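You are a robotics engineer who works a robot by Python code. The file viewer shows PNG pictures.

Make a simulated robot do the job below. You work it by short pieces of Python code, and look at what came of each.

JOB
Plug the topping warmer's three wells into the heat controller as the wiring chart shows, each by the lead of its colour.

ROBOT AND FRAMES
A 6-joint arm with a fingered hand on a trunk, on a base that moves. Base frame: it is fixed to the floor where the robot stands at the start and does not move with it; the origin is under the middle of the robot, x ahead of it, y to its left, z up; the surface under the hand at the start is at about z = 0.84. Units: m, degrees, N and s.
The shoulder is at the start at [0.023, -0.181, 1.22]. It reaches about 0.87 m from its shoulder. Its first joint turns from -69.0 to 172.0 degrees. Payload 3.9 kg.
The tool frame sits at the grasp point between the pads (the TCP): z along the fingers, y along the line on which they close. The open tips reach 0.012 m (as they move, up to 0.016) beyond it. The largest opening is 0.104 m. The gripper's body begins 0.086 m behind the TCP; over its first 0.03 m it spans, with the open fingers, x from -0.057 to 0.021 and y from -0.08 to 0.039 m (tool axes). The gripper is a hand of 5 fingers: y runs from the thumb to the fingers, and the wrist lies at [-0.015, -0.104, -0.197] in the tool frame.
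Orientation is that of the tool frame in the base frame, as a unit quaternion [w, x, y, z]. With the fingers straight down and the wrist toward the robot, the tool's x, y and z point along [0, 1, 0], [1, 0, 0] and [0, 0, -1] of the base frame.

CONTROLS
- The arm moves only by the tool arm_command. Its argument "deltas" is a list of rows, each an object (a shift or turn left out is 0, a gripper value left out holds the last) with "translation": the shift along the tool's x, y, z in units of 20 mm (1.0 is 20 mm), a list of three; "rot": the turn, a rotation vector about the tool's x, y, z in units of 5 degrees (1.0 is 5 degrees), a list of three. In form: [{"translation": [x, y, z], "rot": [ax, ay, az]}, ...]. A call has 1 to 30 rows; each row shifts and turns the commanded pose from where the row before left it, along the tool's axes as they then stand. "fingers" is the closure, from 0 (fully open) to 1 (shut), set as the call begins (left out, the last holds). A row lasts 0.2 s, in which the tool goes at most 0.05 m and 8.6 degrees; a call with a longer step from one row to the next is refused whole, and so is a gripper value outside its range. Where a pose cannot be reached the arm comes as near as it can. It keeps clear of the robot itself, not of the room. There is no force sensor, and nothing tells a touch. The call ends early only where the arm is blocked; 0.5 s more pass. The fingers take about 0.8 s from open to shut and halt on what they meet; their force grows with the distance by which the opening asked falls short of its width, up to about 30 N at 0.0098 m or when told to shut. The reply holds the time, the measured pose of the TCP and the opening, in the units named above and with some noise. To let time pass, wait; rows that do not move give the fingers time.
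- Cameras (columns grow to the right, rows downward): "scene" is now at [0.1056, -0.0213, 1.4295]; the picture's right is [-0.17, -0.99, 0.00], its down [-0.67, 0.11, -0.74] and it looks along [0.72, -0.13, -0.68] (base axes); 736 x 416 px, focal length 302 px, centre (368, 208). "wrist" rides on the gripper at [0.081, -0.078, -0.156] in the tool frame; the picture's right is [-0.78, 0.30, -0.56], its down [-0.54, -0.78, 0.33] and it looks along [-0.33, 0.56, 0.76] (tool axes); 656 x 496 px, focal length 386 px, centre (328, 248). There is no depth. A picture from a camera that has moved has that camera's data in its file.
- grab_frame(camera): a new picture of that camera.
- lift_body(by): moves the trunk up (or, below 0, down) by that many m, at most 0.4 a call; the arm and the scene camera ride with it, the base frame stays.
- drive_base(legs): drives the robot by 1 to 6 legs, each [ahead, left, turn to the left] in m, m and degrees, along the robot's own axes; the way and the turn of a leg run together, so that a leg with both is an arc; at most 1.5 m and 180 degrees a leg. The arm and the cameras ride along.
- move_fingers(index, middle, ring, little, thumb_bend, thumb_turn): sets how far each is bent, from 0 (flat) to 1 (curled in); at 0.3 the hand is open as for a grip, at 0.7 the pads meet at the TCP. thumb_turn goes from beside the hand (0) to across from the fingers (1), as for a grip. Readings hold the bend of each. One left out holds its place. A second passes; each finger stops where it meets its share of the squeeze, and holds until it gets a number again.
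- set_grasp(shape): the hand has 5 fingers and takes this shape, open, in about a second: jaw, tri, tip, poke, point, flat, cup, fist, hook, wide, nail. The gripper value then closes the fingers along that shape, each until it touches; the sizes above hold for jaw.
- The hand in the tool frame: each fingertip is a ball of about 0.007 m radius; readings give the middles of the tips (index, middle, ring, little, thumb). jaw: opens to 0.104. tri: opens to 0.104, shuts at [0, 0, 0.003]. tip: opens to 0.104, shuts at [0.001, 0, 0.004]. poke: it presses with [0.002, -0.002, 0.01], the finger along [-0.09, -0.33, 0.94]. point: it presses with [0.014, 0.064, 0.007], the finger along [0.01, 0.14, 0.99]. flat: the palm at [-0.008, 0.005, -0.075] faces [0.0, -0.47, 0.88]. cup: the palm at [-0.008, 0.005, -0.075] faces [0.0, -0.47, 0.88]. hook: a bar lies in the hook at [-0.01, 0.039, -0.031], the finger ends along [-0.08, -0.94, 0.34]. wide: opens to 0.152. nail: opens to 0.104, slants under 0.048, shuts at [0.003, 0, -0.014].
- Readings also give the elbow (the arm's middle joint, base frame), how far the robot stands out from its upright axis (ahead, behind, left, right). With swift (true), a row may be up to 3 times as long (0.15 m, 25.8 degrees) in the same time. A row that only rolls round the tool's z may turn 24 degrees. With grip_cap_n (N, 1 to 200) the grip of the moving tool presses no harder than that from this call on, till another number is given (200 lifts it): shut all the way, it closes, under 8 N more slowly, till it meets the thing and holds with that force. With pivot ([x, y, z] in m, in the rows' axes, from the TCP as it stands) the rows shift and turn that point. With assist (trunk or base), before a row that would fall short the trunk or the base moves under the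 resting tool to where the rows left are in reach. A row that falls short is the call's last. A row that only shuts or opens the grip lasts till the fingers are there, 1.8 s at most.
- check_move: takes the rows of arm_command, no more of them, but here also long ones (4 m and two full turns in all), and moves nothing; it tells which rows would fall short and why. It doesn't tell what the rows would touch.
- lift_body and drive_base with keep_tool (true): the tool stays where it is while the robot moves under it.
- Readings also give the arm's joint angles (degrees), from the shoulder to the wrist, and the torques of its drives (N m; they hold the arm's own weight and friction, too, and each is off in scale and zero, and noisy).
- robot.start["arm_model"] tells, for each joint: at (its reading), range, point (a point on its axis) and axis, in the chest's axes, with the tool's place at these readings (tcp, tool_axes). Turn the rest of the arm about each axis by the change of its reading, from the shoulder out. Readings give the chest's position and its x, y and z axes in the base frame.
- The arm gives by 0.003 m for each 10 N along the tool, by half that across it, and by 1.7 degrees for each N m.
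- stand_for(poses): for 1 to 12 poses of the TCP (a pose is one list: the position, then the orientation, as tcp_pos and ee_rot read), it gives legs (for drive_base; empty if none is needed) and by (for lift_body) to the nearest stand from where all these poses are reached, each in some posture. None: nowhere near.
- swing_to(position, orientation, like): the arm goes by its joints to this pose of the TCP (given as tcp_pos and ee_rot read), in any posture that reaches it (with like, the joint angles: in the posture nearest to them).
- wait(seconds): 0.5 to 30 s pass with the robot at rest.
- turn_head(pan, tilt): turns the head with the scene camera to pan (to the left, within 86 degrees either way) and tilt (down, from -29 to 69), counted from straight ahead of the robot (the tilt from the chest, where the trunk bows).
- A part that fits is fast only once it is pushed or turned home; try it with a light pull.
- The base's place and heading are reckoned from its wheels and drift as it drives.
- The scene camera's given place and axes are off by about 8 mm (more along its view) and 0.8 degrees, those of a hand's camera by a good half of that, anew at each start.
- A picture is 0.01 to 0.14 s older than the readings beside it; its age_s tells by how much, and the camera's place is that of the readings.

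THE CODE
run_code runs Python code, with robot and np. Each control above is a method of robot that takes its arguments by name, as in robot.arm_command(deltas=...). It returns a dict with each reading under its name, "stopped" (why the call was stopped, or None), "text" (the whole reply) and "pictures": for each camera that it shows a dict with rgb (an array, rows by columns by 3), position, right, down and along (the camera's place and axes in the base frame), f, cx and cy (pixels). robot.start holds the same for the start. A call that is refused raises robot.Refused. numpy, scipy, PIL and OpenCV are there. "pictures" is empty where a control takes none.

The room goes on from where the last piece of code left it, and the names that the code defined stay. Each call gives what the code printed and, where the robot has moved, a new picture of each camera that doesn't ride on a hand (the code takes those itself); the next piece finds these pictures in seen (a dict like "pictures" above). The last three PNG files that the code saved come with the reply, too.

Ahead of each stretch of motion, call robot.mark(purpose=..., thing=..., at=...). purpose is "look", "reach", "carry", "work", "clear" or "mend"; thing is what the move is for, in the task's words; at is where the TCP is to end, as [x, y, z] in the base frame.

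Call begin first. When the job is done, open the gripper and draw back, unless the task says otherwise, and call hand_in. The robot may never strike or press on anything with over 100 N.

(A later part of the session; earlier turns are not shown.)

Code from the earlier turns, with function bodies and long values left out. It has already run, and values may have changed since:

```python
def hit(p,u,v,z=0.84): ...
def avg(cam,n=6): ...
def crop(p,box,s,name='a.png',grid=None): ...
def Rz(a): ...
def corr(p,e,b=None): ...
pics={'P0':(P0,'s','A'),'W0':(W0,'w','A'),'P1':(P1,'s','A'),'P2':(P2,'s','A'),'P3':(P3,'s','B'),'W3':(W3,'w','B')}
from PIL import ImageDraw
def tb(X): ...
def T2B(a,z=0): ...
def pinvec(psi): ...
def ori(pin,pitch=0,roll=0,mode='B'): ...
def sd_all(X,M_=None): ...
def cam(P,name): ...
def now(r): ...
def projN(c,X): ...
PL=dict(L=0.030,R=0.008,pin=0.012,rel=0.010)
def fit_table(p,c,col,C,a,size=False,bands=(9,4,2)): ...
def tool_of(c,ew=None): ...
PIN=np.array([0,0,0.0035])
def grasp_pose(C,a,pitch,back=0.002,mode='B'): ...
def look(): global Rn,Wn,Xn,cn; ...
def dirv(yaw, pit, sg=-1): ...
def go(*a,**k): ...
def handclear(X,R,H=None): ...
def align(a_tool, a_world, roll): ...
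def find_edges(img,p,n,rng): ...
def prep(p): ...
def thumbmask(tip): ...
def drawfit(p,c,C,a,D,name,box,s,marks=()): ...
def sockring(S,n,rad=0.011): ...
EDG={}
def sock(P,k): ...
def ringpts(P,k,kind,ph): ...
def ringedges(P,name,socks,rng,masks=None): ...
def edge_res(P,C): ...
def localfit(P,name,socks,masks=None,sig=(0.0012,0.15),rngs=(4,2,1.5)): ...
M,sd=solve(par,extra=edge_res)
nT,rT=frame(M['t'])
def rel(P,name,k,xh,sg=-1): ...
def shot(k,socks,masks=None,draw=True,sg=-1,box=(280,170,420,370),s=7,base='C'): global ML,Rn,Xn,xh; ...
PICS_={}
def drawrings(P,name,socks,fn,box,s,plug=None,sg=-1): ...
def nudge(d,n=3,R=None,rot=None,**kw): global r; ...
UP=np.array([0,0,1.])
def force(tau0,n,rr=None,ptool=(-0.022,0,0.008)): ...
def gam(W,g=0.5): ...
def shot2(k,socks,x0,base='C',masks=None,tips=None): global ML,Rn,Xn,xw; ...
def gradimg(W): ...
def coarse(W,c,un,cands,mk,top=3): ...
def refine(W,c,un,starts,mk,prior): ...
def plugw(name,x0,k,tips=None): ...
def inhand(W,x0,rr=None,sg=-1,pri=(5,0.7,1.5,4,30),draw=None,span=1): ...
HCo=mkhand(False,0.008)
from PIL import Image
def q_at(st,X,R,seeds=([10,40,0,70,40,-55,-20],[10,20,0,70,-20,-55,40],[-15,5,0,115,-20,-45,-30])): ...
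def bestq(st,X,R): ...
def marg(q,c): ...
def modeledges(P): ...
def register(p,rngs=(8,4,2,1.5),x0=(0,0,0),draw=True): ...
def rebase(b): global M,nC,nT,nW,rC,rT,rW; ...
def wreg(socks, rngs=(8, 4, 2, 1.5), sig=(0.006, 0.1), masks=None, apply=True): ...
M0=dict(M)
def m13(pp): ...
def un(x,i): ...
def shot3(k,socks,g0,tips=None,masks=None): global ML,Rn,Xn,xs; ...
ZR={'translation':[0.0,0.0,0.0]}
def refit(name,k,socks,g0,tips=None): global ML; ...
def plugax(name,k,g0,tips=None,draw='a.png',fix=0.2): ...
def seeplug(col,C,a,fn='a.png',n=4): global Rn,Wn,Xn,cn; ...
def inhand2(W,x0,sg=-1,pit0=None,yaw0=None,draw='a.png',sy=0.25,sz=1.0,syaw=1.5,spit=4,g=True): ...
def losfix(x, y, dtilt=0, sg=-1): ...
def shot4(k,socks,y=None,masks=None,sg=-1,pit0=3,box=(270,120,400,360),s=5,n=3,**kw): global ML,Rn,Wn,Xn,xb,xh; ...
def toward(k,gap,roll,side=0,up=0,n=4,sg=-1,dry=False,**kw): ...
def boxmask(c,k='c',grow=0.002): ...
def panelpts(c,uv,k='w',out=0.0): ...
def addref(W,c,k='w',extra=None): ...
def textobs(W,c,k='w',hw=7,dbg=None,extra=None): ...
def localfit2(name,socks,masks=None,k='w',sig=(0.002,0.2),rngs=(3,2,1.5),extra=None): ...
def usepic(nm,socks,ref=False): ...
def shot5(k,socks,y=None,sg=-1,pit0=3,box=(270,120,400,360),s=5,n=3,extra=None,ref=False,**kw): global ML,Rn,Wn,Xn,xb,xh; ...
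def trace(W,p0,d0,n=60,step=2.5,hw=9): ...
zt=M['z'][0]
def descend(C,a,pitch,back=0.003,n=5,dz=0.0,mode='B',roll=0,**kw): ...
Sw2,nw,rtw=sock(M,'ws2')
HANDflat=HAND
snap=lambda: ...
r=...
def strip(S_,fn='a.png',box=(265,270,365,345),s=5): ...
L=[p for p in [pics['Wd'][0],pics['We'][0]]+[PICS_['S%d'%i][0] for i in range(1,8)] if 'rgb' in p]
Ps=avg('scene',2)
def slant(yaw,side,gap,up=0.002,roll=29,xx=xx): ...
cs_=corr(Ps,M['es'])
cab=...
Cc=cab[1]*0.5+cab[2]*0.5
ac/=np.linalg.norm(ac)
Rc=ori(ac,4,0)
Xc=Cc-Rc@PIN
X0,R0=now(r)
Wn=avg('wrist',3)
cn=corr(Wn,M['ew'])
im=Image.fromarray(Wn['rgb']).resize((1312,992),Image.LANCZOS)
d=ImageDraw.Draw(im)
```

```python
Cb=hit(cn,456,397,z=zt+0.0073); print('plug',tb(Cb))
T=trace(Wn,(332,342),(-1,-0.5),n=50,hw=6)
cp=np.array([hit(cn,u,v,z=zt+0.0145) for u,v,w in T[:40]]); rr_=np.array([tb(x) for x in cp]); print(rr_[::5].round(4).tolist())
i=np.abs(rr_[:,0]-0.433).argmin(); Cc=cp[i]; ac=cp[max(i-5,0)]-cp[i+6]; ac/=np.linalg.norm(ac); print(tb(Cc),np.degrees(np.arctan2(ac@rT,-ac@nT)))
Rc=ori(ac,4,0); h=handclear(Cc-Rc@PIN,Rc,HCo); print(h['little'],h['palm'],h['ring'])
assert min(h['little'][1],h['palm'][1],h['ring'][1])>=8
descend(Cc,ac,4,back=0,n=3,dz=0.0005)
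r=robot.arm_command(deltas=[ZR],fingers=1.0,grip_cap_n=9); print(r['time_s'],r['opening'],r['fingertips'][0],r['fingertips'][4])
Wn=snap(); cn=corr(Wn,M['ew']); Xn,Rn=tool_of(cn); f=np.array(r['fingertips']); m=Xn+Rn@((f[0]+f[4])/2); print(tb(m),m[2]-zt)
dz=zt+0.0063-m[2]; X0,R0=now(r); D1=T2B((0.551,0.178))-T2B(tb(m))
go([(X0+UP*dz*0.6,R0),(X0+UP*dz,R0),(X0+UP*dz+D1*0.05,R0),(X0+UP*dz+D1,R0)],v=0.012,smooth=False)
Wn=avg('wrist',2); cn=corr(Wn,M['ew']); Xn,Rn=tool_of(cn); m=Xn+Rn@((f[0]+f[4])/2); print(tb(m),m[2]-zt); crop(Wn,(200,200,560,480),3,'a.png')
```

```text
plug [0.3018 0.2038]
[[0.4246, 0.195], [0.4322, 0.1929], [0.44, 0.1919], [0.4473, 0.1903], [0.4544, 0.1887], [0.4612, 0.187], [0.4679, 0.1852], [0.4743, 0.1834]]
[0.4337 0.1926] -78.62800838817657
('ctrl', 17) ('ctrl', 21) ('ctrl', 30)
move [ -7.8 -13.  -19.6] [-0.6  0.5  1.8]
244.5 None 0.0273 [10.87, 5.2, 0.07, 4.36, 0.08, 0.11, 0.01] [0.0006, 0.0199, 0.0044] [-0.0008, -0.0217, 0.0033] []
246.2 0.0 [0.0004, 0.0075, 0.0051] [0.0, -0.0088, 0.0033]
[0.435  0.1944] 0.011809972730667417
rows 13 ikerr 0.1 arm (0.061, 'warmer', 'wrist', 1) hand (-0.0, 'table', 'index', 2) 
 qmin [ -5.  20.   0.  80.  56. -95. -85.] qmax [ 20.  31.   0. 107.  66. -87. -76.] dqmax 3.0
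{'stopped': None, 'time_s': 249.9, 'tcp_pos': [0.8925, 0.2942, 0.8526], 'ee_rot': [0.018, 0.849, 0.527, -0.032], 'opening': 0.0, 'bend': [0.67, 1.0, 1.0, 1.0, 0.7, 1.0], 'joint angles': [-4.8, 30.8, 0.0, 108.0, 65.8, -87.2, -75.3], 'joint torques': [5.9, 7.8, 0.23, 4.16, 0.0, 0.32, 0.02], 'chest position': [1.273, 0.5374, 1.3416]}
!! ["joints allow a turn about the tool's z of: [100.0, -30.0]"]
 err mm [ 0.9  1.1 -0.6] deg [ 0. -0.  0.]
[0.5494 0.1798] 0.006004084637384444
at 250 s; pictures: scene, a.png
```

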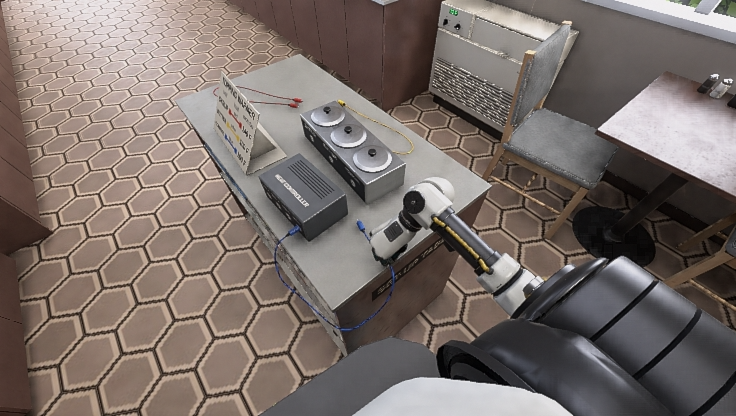

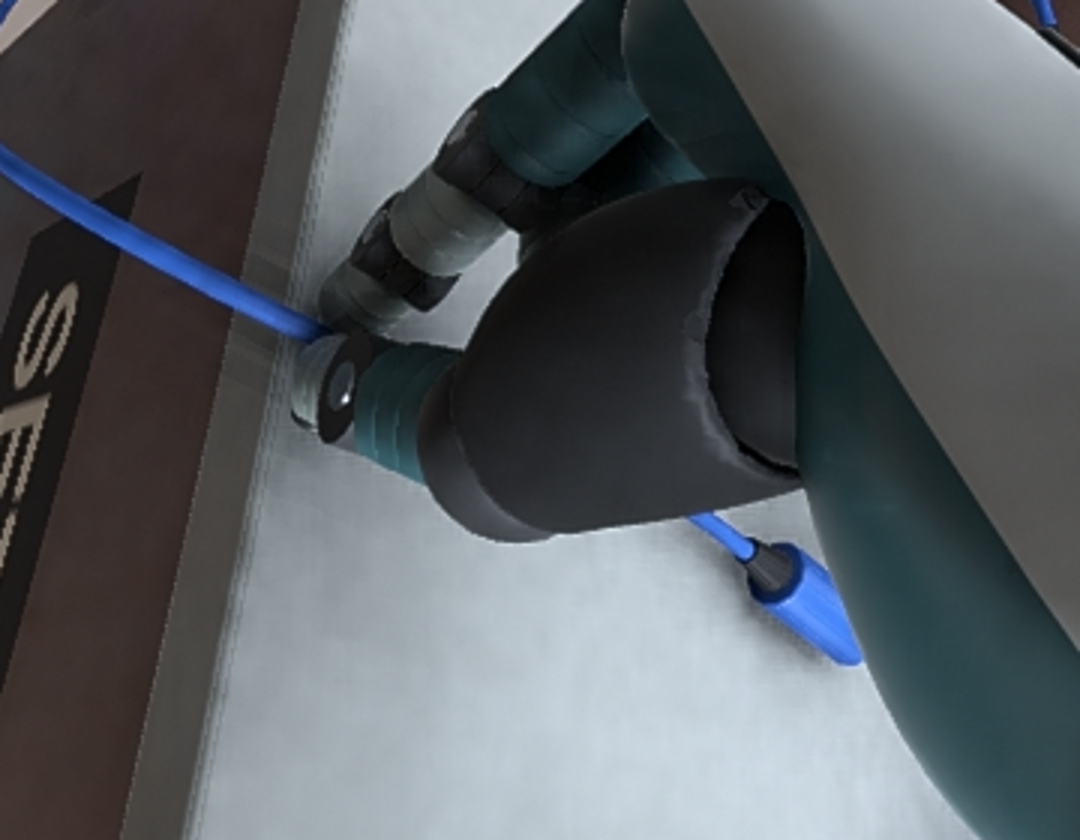

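```python
print(r['fingertips'][0],r['fingertips'][4])
nudge(rT*0.016-nT*0.004+UP*0.001,2)
Wn=snap(); cn=corr(Wn,M['ew']); Xn,Rn=tool_of(cn)
C0=hit(cn,200+810/3,200+605/3,z=zt+0.0073); Cb1,ab1,Q=fit_table(Wn,cn,'b',C0,pinvec(-82)); print(tb(Cb1),tb(C0))
if np.linalg.norm(Cb1-C0)>0.01: Cb1=C0; ab1=pinvec(-82)
Xp,Rp=grasp_pose(Cb1,ab1,4,0.003); h=handclear(Xp,Rp,HCo); print(h['little'],h['palm'],h['ring'])
robot.mark(purpose='mend',thing='free plug of the blue lead',at=list(map(float,Xp)))
r=robot.arm_command(deltas=[ZR],fingers=0.74); X0,R0=now(r)
go([(X0+UP*0.022+ab1*0.01,R0),(X0+UP*0.038+ab1*0.06,R0),(Xp+UP*0.028-ab1*0.003,Rp)],v=0.027)
Cb1,ab1=seeplug('b',Cb1,ab1,n=3); print(tb(Cb1),r['fingertips'])
Xp,Rp=grasp_pose(Cb1,ab1,4,0.003); h=handclear(Xp,Rp,HCo); print(h['little'],h['palm'],h['ring'])
```

```text
[0.0005, 0.0062, 0.0052] [0.0001, -0.0086, 0.0035]
250.7 None 0.0 [5.66, 7.27, 0.23, 3.88, -0.03, 0.2, 0.04] [0.0005, 0.0062, 0.0052] [0.0001, -0.0086, 0.0035] []
plug [0.8454 0.1923 0.8495] psi -37.8 L 0.0276 R 0.0073 med 0.37 139
[0.4398 0.199 ] [0.4369 0.2007]
('ctrl', 35) ('warmer', 38) ('ctrl', 32)
rows 11 ikerr 0.0 arm (0.12, 'warmer', 'wrist', 11) hand (0.004, 'table', 'index', 0) 
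 qmin [ -8.  21.   0. 103.  42. -88. -75.] qmax [  5.  40.   0. 111.  76. -76. -40.] dqmax 7.0
{'stopped': None, 'time_s': 254.7, 'tcp_pos': [0.8533, 0.1953, 0.8779], 'ee_rot': [0.01, 0.98, 0.196, -0.037], 'opening': 0.0267, 'bend': [0.58, 0.93, 0.95, 0.96, 0.6, 1.0], 'joint angles': [4.1, 20.2, 0.0, 104.3, 41.6, -75.8, -40.4], 'joint torques': [7.85, 5.62, 0.19, 4.64, -0.34, 0.7, -0.01], 'chest position': [1.2732, 0.5368, 1.3414]}
!! ["joints allow a turn about the tool's z of: [50.0, -70.0]"]
 err mm [ 2.1  0.6 -3.1] deg [-0.42  0.24 -0.14]
plug [0.847  0.1894 0.8495] psi -81.7 L 0.0276 R 0.0073 med 0.15 226
in tool [-6.2  2.1 29.7] [-0.716  0.696  0.055]
[0.4374 0.1967] [[0.0005, 0.0216, 0.0047], [-0.0079, -0.0043, -0.0482], [-0.0253, -0.0068, -0.0543], [-0.0359, -0.0078, -0.062], [0.0005, -0.0225, 0.0032]]
('ctrl', 24) ('ctrl', 25) ('ctrl', 38)
at 255 s; pictures: scene, a.png
```

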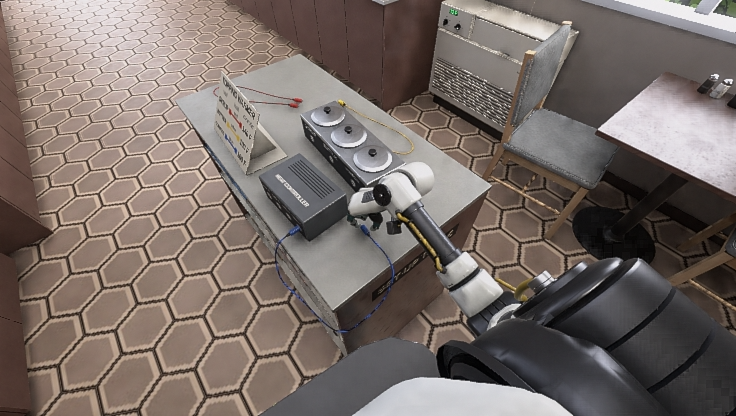

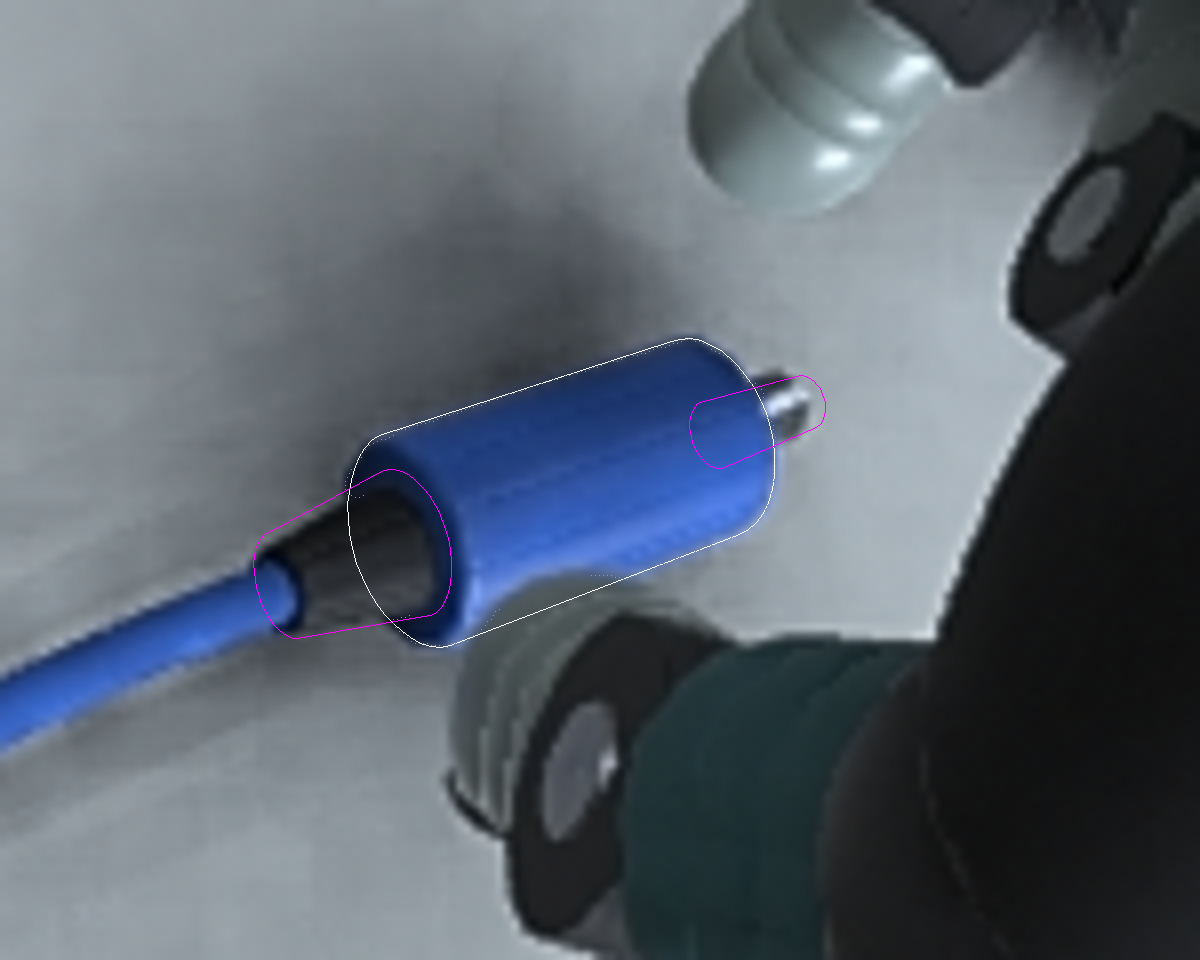

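```python
Xp,Rp=grasp_pose(Cb1,ab1,4,0.003); Rp=ori(ab1,4,2); X0,R0=now(r)
go([(Xp+UP*0.02,Rp)],v=0.02,w=7.5,fingers=0.77)
Cb1,ab1=seeplug('b',Cb1,ab1,n=2)
descend(Cb1,ab1,4,back=0.003,dz=0.0008,roll=2,n=3)
Cb1,ab1=seeplug('b',Cb1,ab1,n=3); print(r['tcp_pos'],r['fingertips'])
```

```text
rows 8 ikerr 0.0 arm (0.075, 'warmer', 'wrist', 8) hand (0.019, 'table', 'thumb', 7) 
 qmin [  4.  21.   0.  83.  42. -98. -85.] qmax [ 20.  24.   0. 104.  61. -75. -41.] dqmax 7.0
{'stopped': None, 'time_s': 256.8, 'tcp_pos': [0.8462, 0.1914, 0.8747], 'ee_rot': [0.035, 0.836, 0.547, -0.019], 'opening': 0.0221, 'bend': [0.6, 0.93, 0.95, 0.96, 0.61, 1.0], 'joint angles': [19.6, 22.2, 0.0, 83.7, 61.0, -98.1, -84.4], 'joint torques': [10.85, 5.96, 0.0, 4.22, 0.0, 0.18, 0.06], 'chest position': [1.2731, 0.5378, 1.3418]}
!! ["joints allow a turn about the tool's z of: [110.0, -30.0]"]
 err mm [-2.1 -1.   1.7] deg [-0.08 -0.14 -0.21]
plug [0.8464 0.1899 0.8495] psi -82.3 L 0.0276 R 0.0073 med 0.23 199
in tool [-0.9 -2.  23.9] [-0.998  0.013  0.066]
move [ -1.1   0.8 -19.5] [-0.2  0.2  0.7]
258.5 None 0.0221 [10.52, 6.43, 0.27, 4.53, 0.13, 0.11, 0.04] [0.0005, 0.0179, 0.0043] [0.0005, -0.02, 0.003] []
plug [0.8471 0.1918 0.8495] psi -81.0 L 0.0276 R 0.0073 med 0.37 288
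in tool [-2.  -0.2  3.5] [-0.997 -0.024  0.069]
[0.8463, 0.192, 0.8535] [[0.0005, 0.0179, 0.0043], [-0.0091, -0.0035, -0.0471], [-0.0258, -0.0072, -0.0558], [-0.0359, -0.0078, -0.062], [0.0005, -0.02, 0.003]]
at 259 s; pictures: scene, a.png
```

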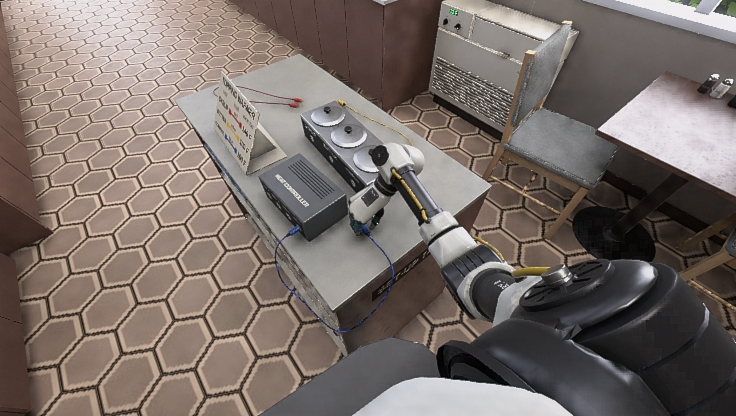

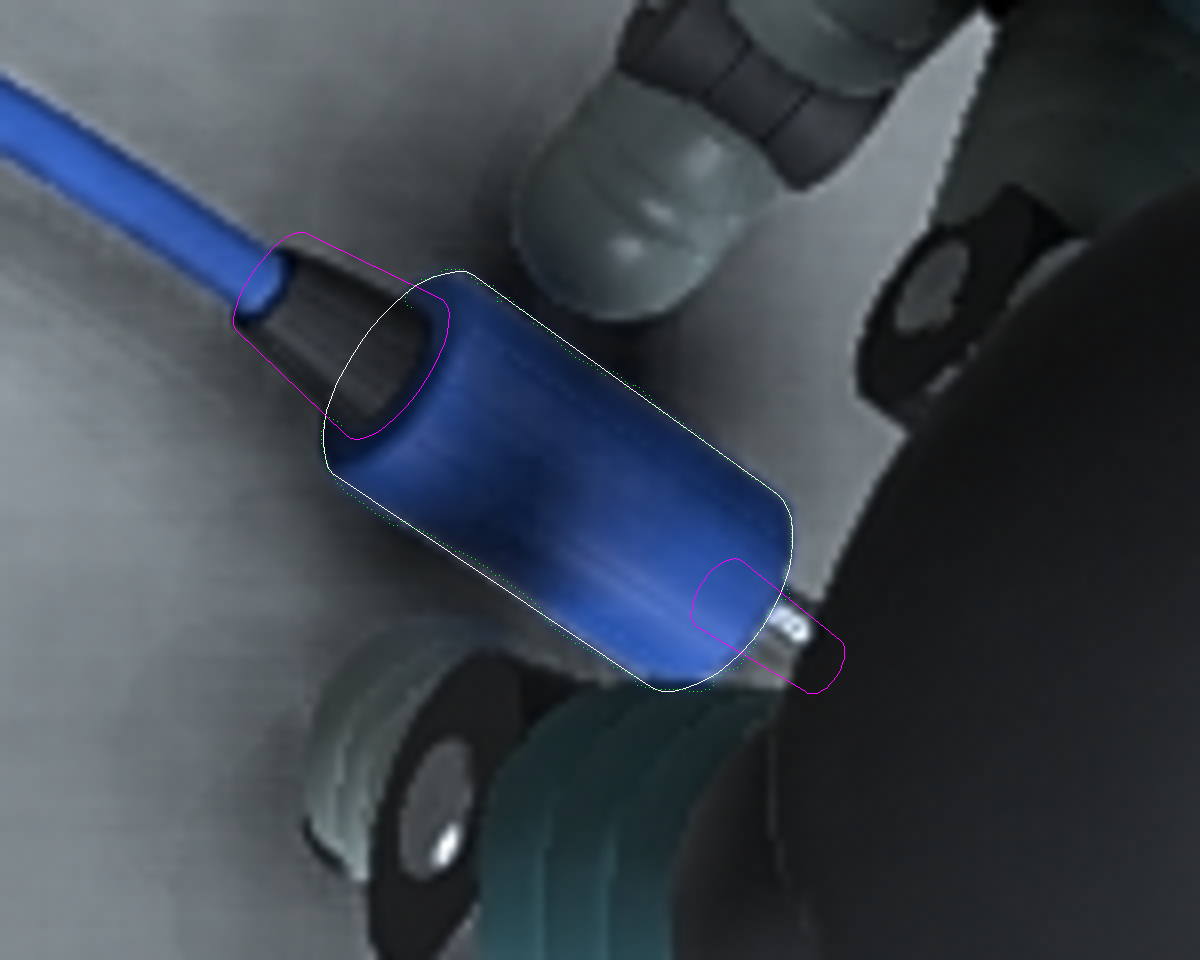

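```python
Wpre=Wn; xpre=np.r_[Rn.T@(Cb1-Xn)*1000]
nudge(-UP*0.0009+Rn@np.array([0.0006,0.0005,0]),1)
r=robot.arm_command(deltas=[ZR],fingers=1.0,grip_cap_n=12); print(r['time_s'],r['tcp_pos'],r['opening'],r['bend'],r['fingertips'][0],r['fingertips'][4]); S_=[snap()]
robot.mark(purpose='carry',thing='blue lead plug to COMPOTE',at=list(map(float,Sw2+nw*0.03)))
rows=[{'translation':list(map(float,Rn.T@(UP*s)/0.02))} for s in(0.008,0.02,0.03,0.03,0.02)]
r=robot.arm_command(deltas=rows); print(r['time_s'],r['opening'],r['bend'],r['fingertips'][0],r['fingertips'][4]); S_.append(snap())
for i in range(12):
    r=robot.move_fingers(middle=0,ring=0,little=0); print(r['time_s'],r['bend'],r['opening'],r['fingertips'][0],r['fingertips'][4])
    if i in(2,5,8): S_.append(snap())
    if max(r['bend'][1:4])<0.08 or r['opening']<0.005: break
S_.append(snap()); strip(S_)
```

```text
259.1 None 0.0221 [10.64, 6.37, 0.29, 4.36, 0.09, 0.11, 0.04] [0.0005, 0.0179, 0.0043] [0.0005, -0.02, 0.003] []
260.4 [0.8466, 0.1937, 0.8545] 0.0081 [0.67, 0.97, 0.99, 1.0, 0.66, 1.0] [0.0022, 0.0099, 0.0034] [0.0009, -0.013, 0.0026]
261.8 0.0078 [0.67, 1.0, 1.0, 1.0, 0.66, 1.0] [0.0022, 0.0099, 0.0034] [0.0009, -0.013, 0.0026]
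263.1 [0.67, 0.91, 0.93, 0.95, 0.66, 1.0] 0.0081 [0.0022, 0.0099, 0.0034] [0.0015, -0.0121, 0.0027]
264.4 [0.67, 0.82, 0.84, 0.88, 0.66, 1.0] 0.0081 [0.0022, 0.0099, 0.0034] [0.0015, -0.0121, 0.0027]
265.7 [0.67, 0.73, 0.75, 0.82, 0.66, 1.0] 0.0081 [0.0022, 0.0099, 0.0034] [0.0015, -0.0121, 0.0027]
267.0 [0.67, 0.54, 0.6, 0.74, 0.66, 1.0] 0.008 [0.0022, 0.0099, 0.0034] [0.0003, -0.0128, 0.0024]
268.3 [0.67, 0.32, 0.4, 0.62, 0.65, 1.0] 0.0083 [0.0022, 0.0099, 0.0034] [0.0007, -0.0129, 0.0014]
269.5 [0.67, 0.2, 0.24, 0.49, 0.65, 1.0] 0.0084 [0.0022, 0.0099, 0.0034] [0.0007, -0.0129, 0.0014]
270.7 [0.67, 0.14, 0.16, 0.33, 0.65, 1.0] 0.0084 [0.0022, 0.0099, 0.0034] [0.0004, -0.0127, 0.0032]
271.9 [0.67, 0.08, 0.1, 0.14, 0.66, 1.0] 0.0083 [0.0022, 0.0099, 0.0034] [0.0004, -0.0127, 0.0032]
273.1 [0.67, 0.03, 0.05, 0.05, 0.65, 1.0] 0.0082 [0.0022, 0.0099, 0.0034] [0.0003, -0.0126, 0.0012]
at 273 s; pictures: scene, a.png
```

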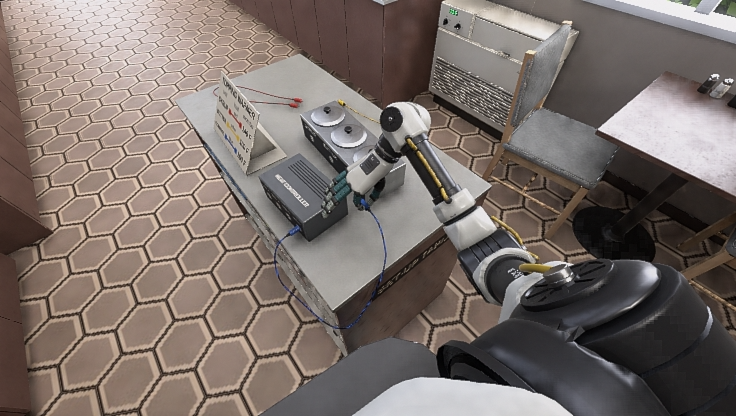

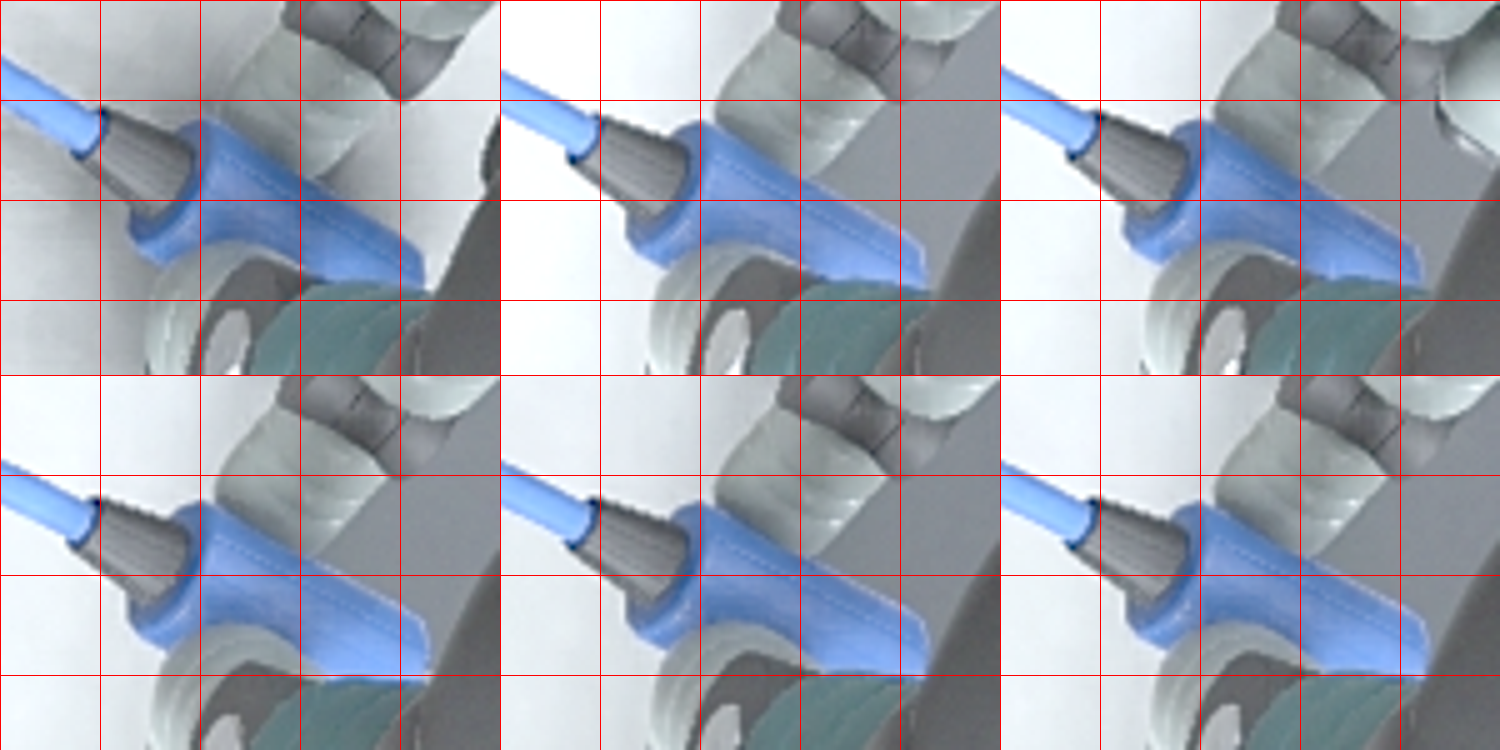

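```python
HAND=HANDflat
xh=inhand2(S_[-1],[-1.5,-1,4,2,3],pit0=3.5,sy=0.4,draw=None); xb=xh.copy()
Xe,Re,_,_=slant(32,0.085,0.004,up=0.006,xx=xb)
X1,R1,_,_=slant(52,0.11,0.02,up=0.05,roll=20,xx=xb)
go([(X1,R1),(Xe,Re)],v=0.022,w=6); print(r['fingertips'])
shot5('ws2',['ws0','ws1','ws2'],sy=0.4,syaw=3,spit=5,box=(270,130,480,400),s=4,n=1); strip([S_[-1],Wn],'w.png')
```

```text
in hand [-4.11 -0.79  6.74  3.39 -2.05  0.05] score 0.65 tip [-27.4   0.6   5.9] pinch mid [ 1.2 -1.3  2.3] yaw0 3.6
rows 13 ikerr 0.0 arm (0.105, 'table', 'wrist', 13) hand (0.017, 'warmer', 'little', 13) 
 qmin [  -0.   28.    0.   94.   69. -105.  -73.] qmax [ 22.  40.   0.  98.  86. -41. -50.] dqmax 7.0
{'stopped': None, 'time_s': 276.4, 'tcp_pos': [0.81, 0.1649, 0.8933], 'ee_rot': [0.244, 0.964, 0.087, 0.053], 'opening': 0.0077, 'bend': [0.68, 0.03, 0.05, 0.05, 0.65, 1.0], 'joint angles': [-0.8, 33.9, 0.0, 95.0, 80.4, -41.3, -49.0], 'joint torques': [7.18, 8.92, 0.29, 4.68, -0.07, 0.71, 0.05], 'chest position': [1.2724, 0.5396, 1.3419]}
!! ["joints allow a turn about the tool's z of: [180.0, -120.0]"]
 err mm [-0.1  1.4  0.5] deg [0.25 0.06 0.54]
[[0.0017, 0.0091, 0.0042], [-0.0102, 0.1015, -0.0156], [-0.0325, 0.0919, -0.0185], [-0.0516, 0.0733, -0.0341], [0.0003, -0.0126, 0.0012]]
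in hand [-4.33 -1.39  7.26  3.36  0.82  0.07] score 0.64 tip [-27.6  -0.    7.6] pinch mid [ 1.  -1.8  2.7] yaw0 2.4
numpy/_core/fromnumeric.py:3860: RuntimeWarning: Mean of empty slice.
  return _methods._mean(a, axis=axis, dtype=dtype,
numpy/_core/_methods.py:144: RuntimeWarning: invalid value encountered in scalar divide
  ret = ret.dtype.type(ret / rcount)
S28 corr [0. 0. 0. 0. 0. 0.] rms nan [] patches 0
tip: gap 4.7 right 85.0 up 0.9 | axis right -33.8 up -2.6 deg
at 276 s; pictures: scene, a.png, b.png, w.png
```

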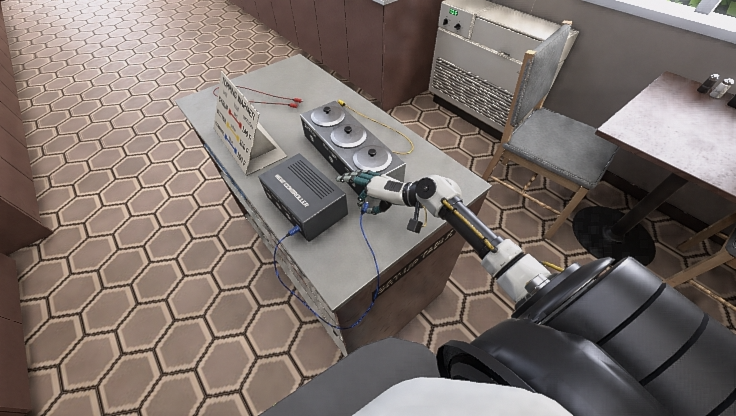

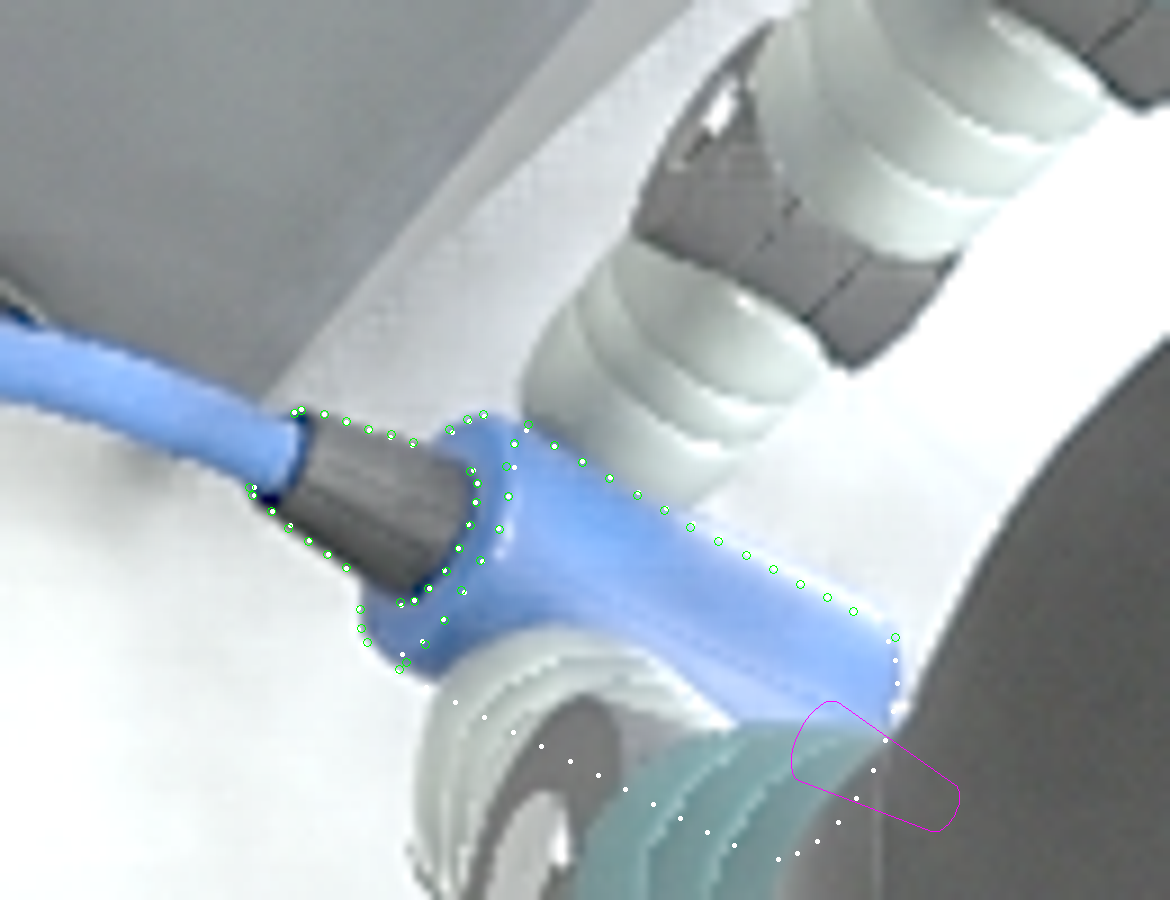

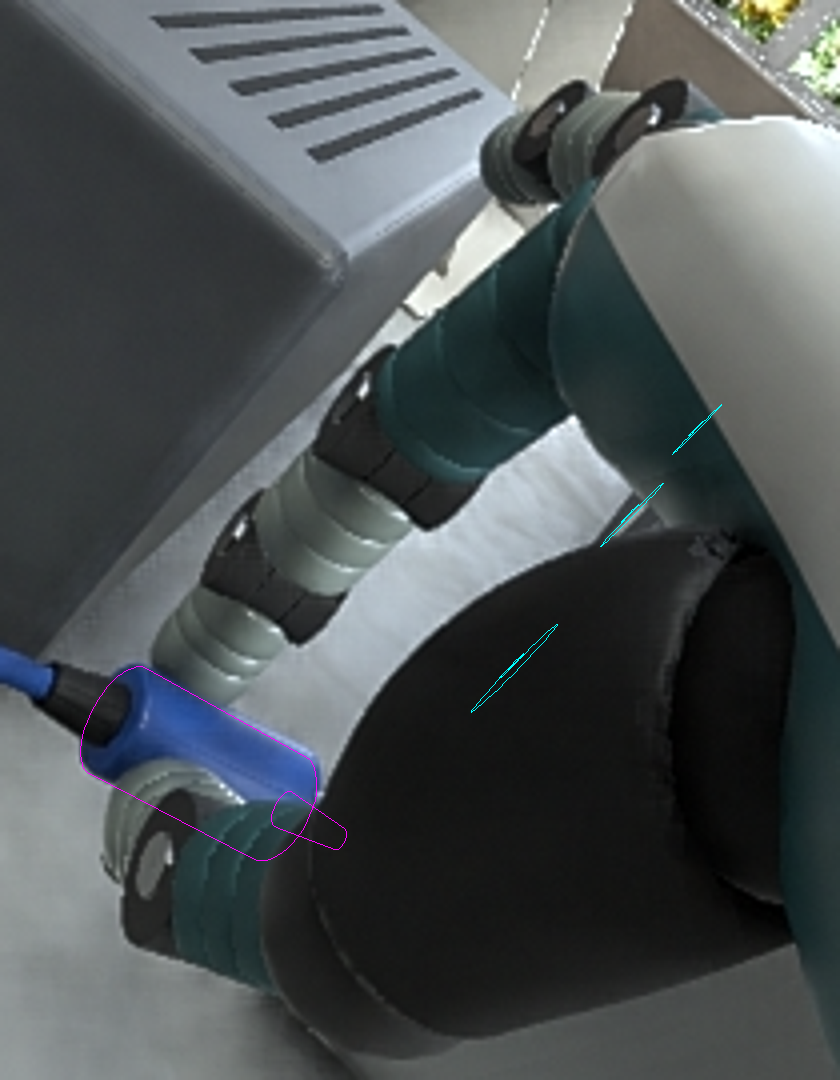

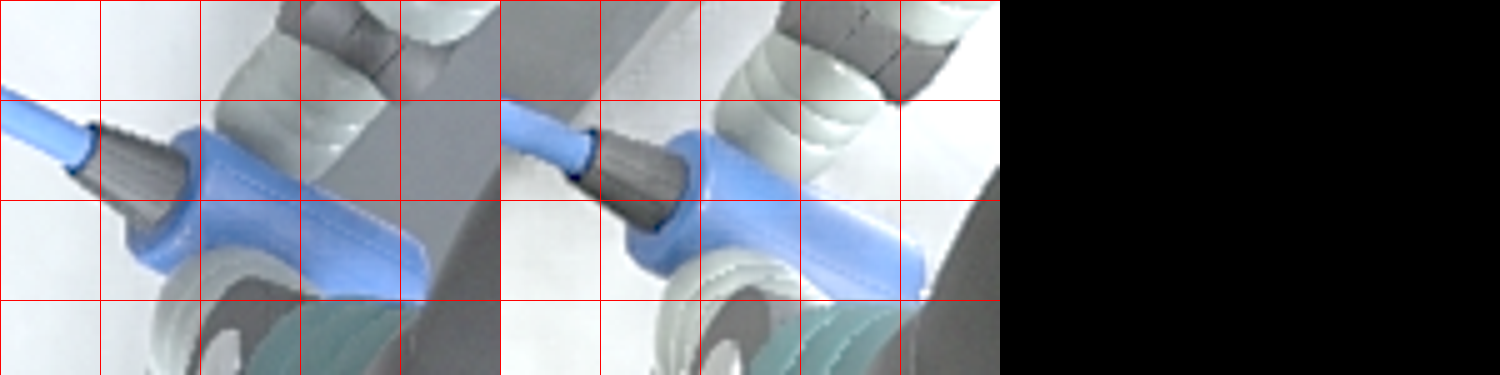

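```python
kT=corr(pics['T'][0],M['ew'])
def calib(nm,thumb):
    pics[nm]=(PICS_[nm][0],'w','none'); P=localfit(M0,nm,['cs0','cs1'],sig=(0.002,0.2),rngs=(3,2,1.5)); c=cam(P,nm); S,n,rt=sock(P,'cs3'); W=gam(pics[nm][0]); mk=thumbmask(thumb); X,R=tool_of(c)
    def un(x,i):
        d=x[5]; a=-n+rt*np.tan(np.radians(x[3]))+UP*np.tan(np.radians(x[4])); a/=np.linalg.norm(a); return S+(rt*x[0]+UP*x[1])/1000-a*(x[2]+13.75)/1000,a,np.array([27.5+2*d,7.35+d,9.75,4.2+d,2.7+d,0.6])
    st=[]
    for g in(4,6.5,9): st+=coarse(W,c,un,[[0,0,g,ar,au,0] for ar in np.arange(-9,9.1,1.5) for au in np.arange(-9,9.1,1.5)],mk,1)
    sc,x,D=refine(W,c,un,st,mk,lambda s:(np.array([0,0,s[2],0,0,0]),np.array([.1,.1,10,8,8,0.3])))
    C,a,_=un(x,0); at=R.T@a; print(nm,'in socket',x.round(2),'sc %.2f'%sc,'| tool',(R.T@(C-X)*1000).round(1),'yaw %.1f pitch %.1f'%(np.degrees(np.arctan2(at[1],-at[0])),np.degrees(np.arcsin(at[2]))),'tip',((R.T@(C-X)+at*0.0233)*1000).round(1))
    x0=np.r_[R.T@(C-X)*1000,np.degrees(np.arctan2(at[1],-at[0])),np.degrees(np.arcsin(at[2]))]; pics.pop(nm); EDG.pop(nm); return x0
rsave=r
for nm in('S1','S2','S3','S4','S5'):
    x0=calib(nm,[0.0015,-0.0128,0.0024]); r=dict(rsave); r['fingertips']=[[0.001,0.0105,0.004]]*4+[[0.0015,-0.0122,0.0024]]
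    inhand2(PICS_[nm][0],x0,pit0=8,sy=0.4,syaw=3,spit=5,draw=None)
r=rsave
```

```text
S1 corr [ 1.82  0.83 -0.66 -0.01  0.06 -0.02] rms px 0.11 [('cs0', 'o', 28), ('cs0', 'h', 10), ('cs1', 'o', 28), ('cs1', 'h', 10)]
S1 in socket [-0.02  0.04 11.08  2.73  1.89  0.05] sc 0.77 | tool [-1.  -0.   5.2] yaw 0.1 pitch 8.2 tip [-24.   -0.    8.5]
in hand [-0.42 -0.58  4.06  0.2   8.36 -0.  ] score 0.79 tip [-23.5  -0.5   7.5] pinch mid [ 1.2 -0.9  3.2] yaw0 -2.5
S2 corr [ 0.65 -0.39  0.17 -0.12  0.11  0.03] rms px 0.14 [('cs0', 'o', 28), ('cs0', 'h', 10), ('cs1', 'o', 28), ('cs1', 'h', 10)]
S2 in socket [-0.04  0.05  6.71  4.51  3.71  0.1 ] sc 0.73 | tool [0.3 0.7 6.4] yaw -0.6 pitch 5.7 tip [-22.9   0.5   8.6]
in hand [ 1.51 -0.51  3.86 -0.3   6.16 -0.02] score 0.72 tip [-21.7  -0.6   6.4] pinch mid [ 1.2 -0.9  3.2] yaw0 -2.5
S3 corr [-0.07  0.12  0.29 -0.07  0.02  0.  ] rms px 0.1 [('cs0', 'o', 28), ('cs0', 'h', 10), ('cs1', 'o', 28), ('cs1', 'h', 10)]
S3 in socket [-0.02  0.03  5.74  4.27  6.43  0.05] sc 0.72 | tool [3.3 0.2 5.2] yaw 0.8 pitch 3.3 tip [-20.    0.5   6.5]
in hand [ 3.85 -0.4   3.91  1.07  3.53 -0.02] score 0.74 tip [-19.4   0.    5.3] pinch mid [ 1.2 -0.9  3.2] yaw0 -2.5
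S4 corr [-0.22  0.09  0.32 -0.07  0.05  0.03] rms px 0.11 [('cs0', 'o', 28), ('cs0', 'h', 10), ('cs1', 'o', 28), ('cs1', 'h', 10)]
S4 in socket [-0.01  0.02  5.71  4.59  6.67  0.05] sc 0.75 | tool [3.3 0.2 5.2] yaw 0.7 pitch 3.0 tip [-19.9   0.5   6.4]
in hand [ 3.92 -0.4   3.91  0.87  3.27 -0.01] score 0.75 tip [-19.3  -0.    5.2] pinch mid [ 1.2 -0.9  3.2] yaw0 -2.5
S5 corr [-0.15  0.07  0.18 -0.1   0.1   0.03] rms px 0.12 [('cs0', 'o', 28), ('cs0', 'h', 10), ('cs1', 'o', 28), ('cs1', 'h', 10)]
S5 in socket [-0.05  0.1   5.08  3.55  2.63  0.06] sc 0.71 | tool [5.8 0.6 5.8] yaw -0.1 pitch 6.9 tip [-17.4   0.5   8.6]
in hand [ 6.7  -0.3   3.83  0.55  7.47 -0.06] score 0.71 tip [-16.4  -0.1   6.9] pinch mid [ 1.2 -0.9  3.2] yaw0 -2.5
at 276 s; pictures: none, as the robot has not moved
```

```python
offs=[]
for nm in('S23','S24','S26','S27'):
    pics[nm]=PICS_[nm]; P=localfit2(nm,['ws0','ws1','ws2']); Xv,Rv=tool_of(cam(P,nm)); Xr,Rr=tool_of(corr(pics[nm][0],M['ew'])); tp=np.array([-0.026,0,0.005]); offs.append((Xv+Rv@tp)-(Xr+Rr@tp)); pics.pop(nm); EDG.pop(nm)
offs=np.array(offs); print((offs@np.array([nw,rtw,UP]).T*1000).round(1)); OFF=offs.mean(0)
xb=losfix(xh,-2.1); print(xb)
def slantgo(L,v=0.01,w=4,dry=False):
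    W_=[slant(y,s,g,up=u,xx=xb)[:2] for y,s,g,u in L]; X0,R0=now(r); look(); d=X0-Xn-OFF
    for X,R in W_: print({k:v for k,v in handclear(X,R).items() if v[1]<8},end=' ')
    go([(X+d,R) for X,R in W_],v=v,w=w,dry=dry)
slantgo([(31,0.06,0.003,0.002),(27,0.045,0.003,0.002),(18,0.03,0.003,0.002)]); print(r['fingertips'])
Wa=Wn; shot5('ws2',['ws0','ws1','ws2'],y=-2.1,sy=0.4,syaw=3,spit=5,box=(260,130,470,400),s=4,n=1); strip([S_[-1],Wa,Wn],'w.png')
```

```text
S23 corr [-1.52 -1.35  0.27 -0.15  0.25  0.19] rms 0.25 [('ws0', 'o', 17), ('ws1', 'o', 10), ('ws2', 'o', 10)] patches 114
S24 corr [-1.9  -1.31 -0.49 -0.14  0.21  0.11] rms 0.3 [('ws0', 'o', 22), ('ws1', 'o', 14), ('ws2', 'o', 9)] patches 110
S26 corr [-1.79 -1.66  0.7  -0.09  0.27  0.19] rms 0.35 [('ws0', 'o', 28), ('ws1', 'o', 12), ('ws2', 'o', 28), ('ws2', 'h', 8)] patches 180
S27 corr [-0.98 -2.54 -0.08 -0.18  0.28  0.1 ] rms 0.32 [('ws0', 'o', 28), ('ws1', 'o', 14), ('ws2', 'o', 17), ('ws2', 'h', 8)] patches 146
[[ 1.  -0.5 -0. ]
 [ 1.6  0.1 -0. ]
 [ 1.3 -1.1 -0.1]
 [ 1.3 -0.7  1.2]]
[-3.5974 -2.1     5.806   3.3563  0.8196]
{} {} {} rows 9 ikerr 0.0 arm (0.074, 'warmer', 'wrist', 9) hand (0.007, 'warmer', 'thumb', 7) 
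 qmin [ -0.  20.   0.  90.  49. -42. -50.] qmax [  6.  34.   0.  94.  82. -35. -31.] dqmax 7.0
{'stopped': None, 'time_s': 279.4, 'tcp_pos': [0.7898, 0.1061, 0.8911], 'ee_rot': [0.253, 0.966, -0.045, -0.001], 'opening': 0.0, 'bend': [0.72, 0.0, 0.0, 0.04, 0.68, 1.0], 'joint angles': [5.4, 20.3, 0.0, 91.4, 48.3, -34.6, -29.3], 'joint torques': [9.09, 6.65, 0.25, 4.89, -0.37, 1.01, -0.01], 'chest position': [1.2728, 0.5391, 1.3419]}
!! ["joints allow a turn about the tool's z of: [190.0, -140.0]"]
 err mm [-0.3  0.2 -0.9] deg [-0.37 -0.26 -0.33]
[[0.0022, 0.003, 0.002], [-0.0114, 0.1059, -0.0186], [-0.0327, 0.0978, -0.0239], [-0.0518, 0.0738, -0.0351], [-0.0012, -0.0064, 0.0018]]
in hand [ -7.3    0.32   3.77  17.47 -16.71  -0.05] score 0.19 tip [-28.6   7.   -2.9] pinch mid [ 0.5 -1.7  1.9] yaw0 17.1
S29 corr [-0.46 -0.81  0.04  0.03 -0.01  0.  ] rms 0.22 [] patches 4
tip: gap 3.4 right 34.5 up 19.7 | axis right -19.6 up 21.6 deg
at 279 s; pictures: scene, a.png, b.png, w.png
```

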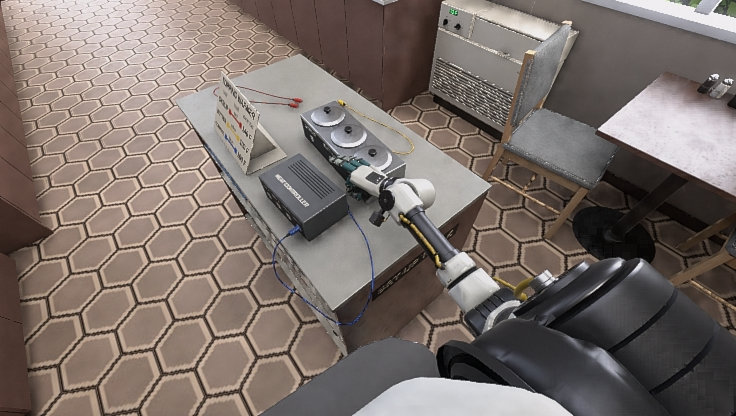

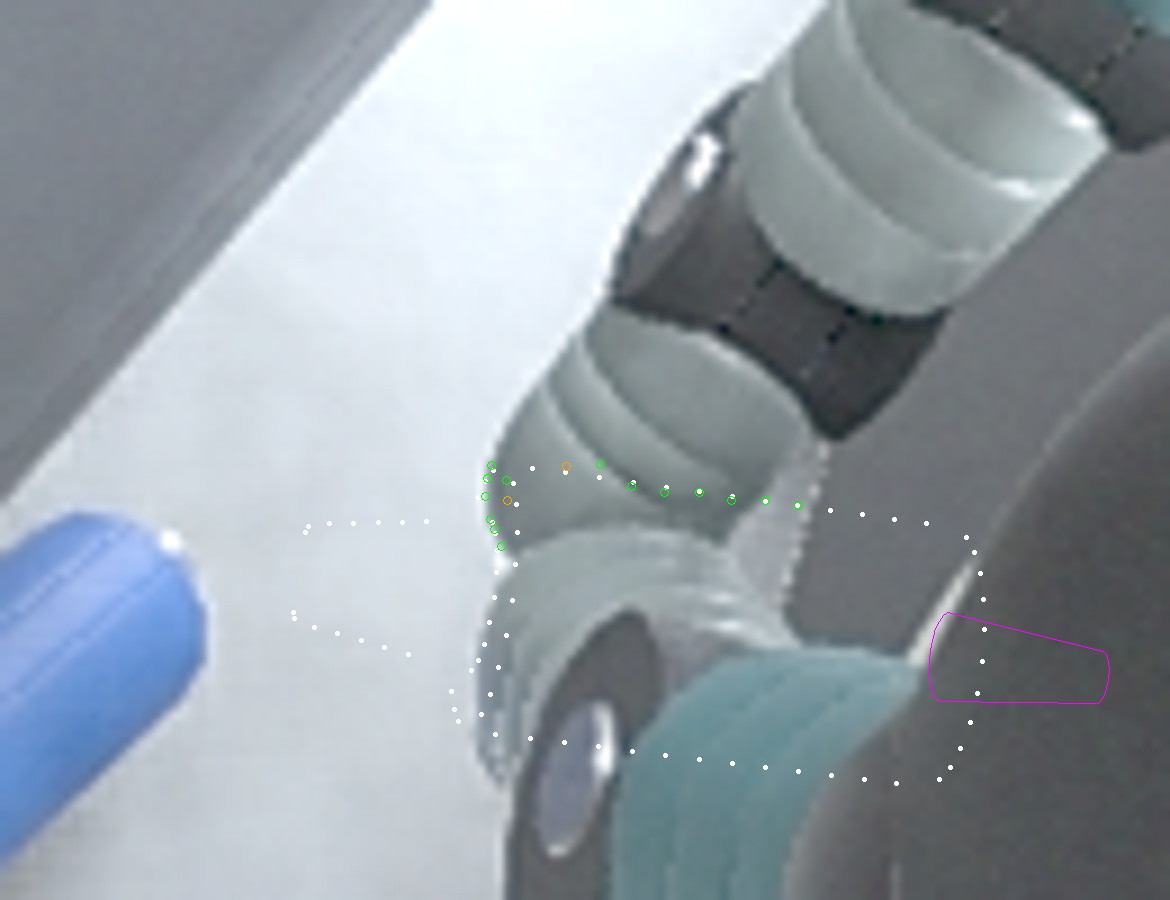

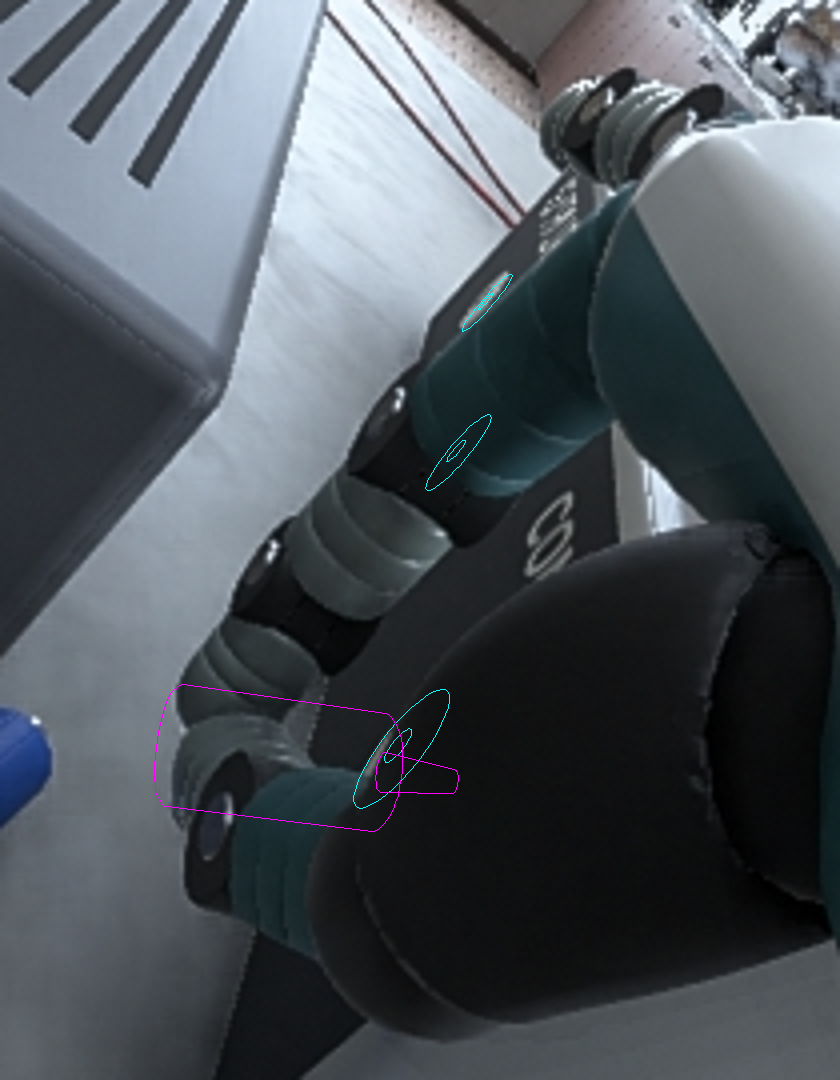

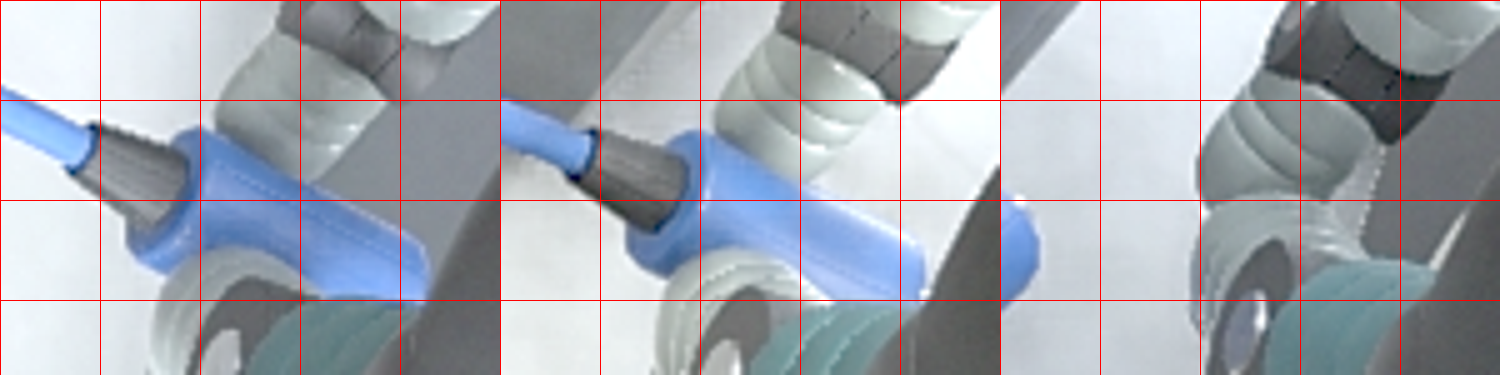

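```python
Ps=avg('scene',2); cs_=corr(Ps,M['es']); crop(Ps,(230,150,470,350),5,'s.png')
Ts=trace(Ps,(371,250),(-0.35,-1),n=14,step=2.2,hw=3); print(Ts[:,:2].round(1).tolist())
cab=np.array([hit(cs_,u,v,z=zt+0.015) for u,v,w in Ts]); print([tb(x).round(3).tolist() for x in cab[::2]])
cn=corr(Wn,M['ew']); print('plug front',tb(hit(cn,265,318,z=zt+0.0073)))
```

```text
[[369.0, 248.4], [368.4, 246.3], [367.7, 244.2], [367.0, 242.1], [366.3, 240.0], [365.5, 237.9], [364.4, 236.0], [363.3, 234.0], [362.4, 232.1], [361.1, 230.2], [359.9, 228.4], [358.7, 226.5], [357.5, 224.7], [356.3, 222.9]]
[[0.492, 0.169], [0.48, 0.174], [0.468, 0.179], [0.455, 0.183], [0.442, 0.187], [0.429, 0.189], [0.415, 0.191]]
plug front [0.3182 0.2136]
at 279 s; pictures: s.png
```

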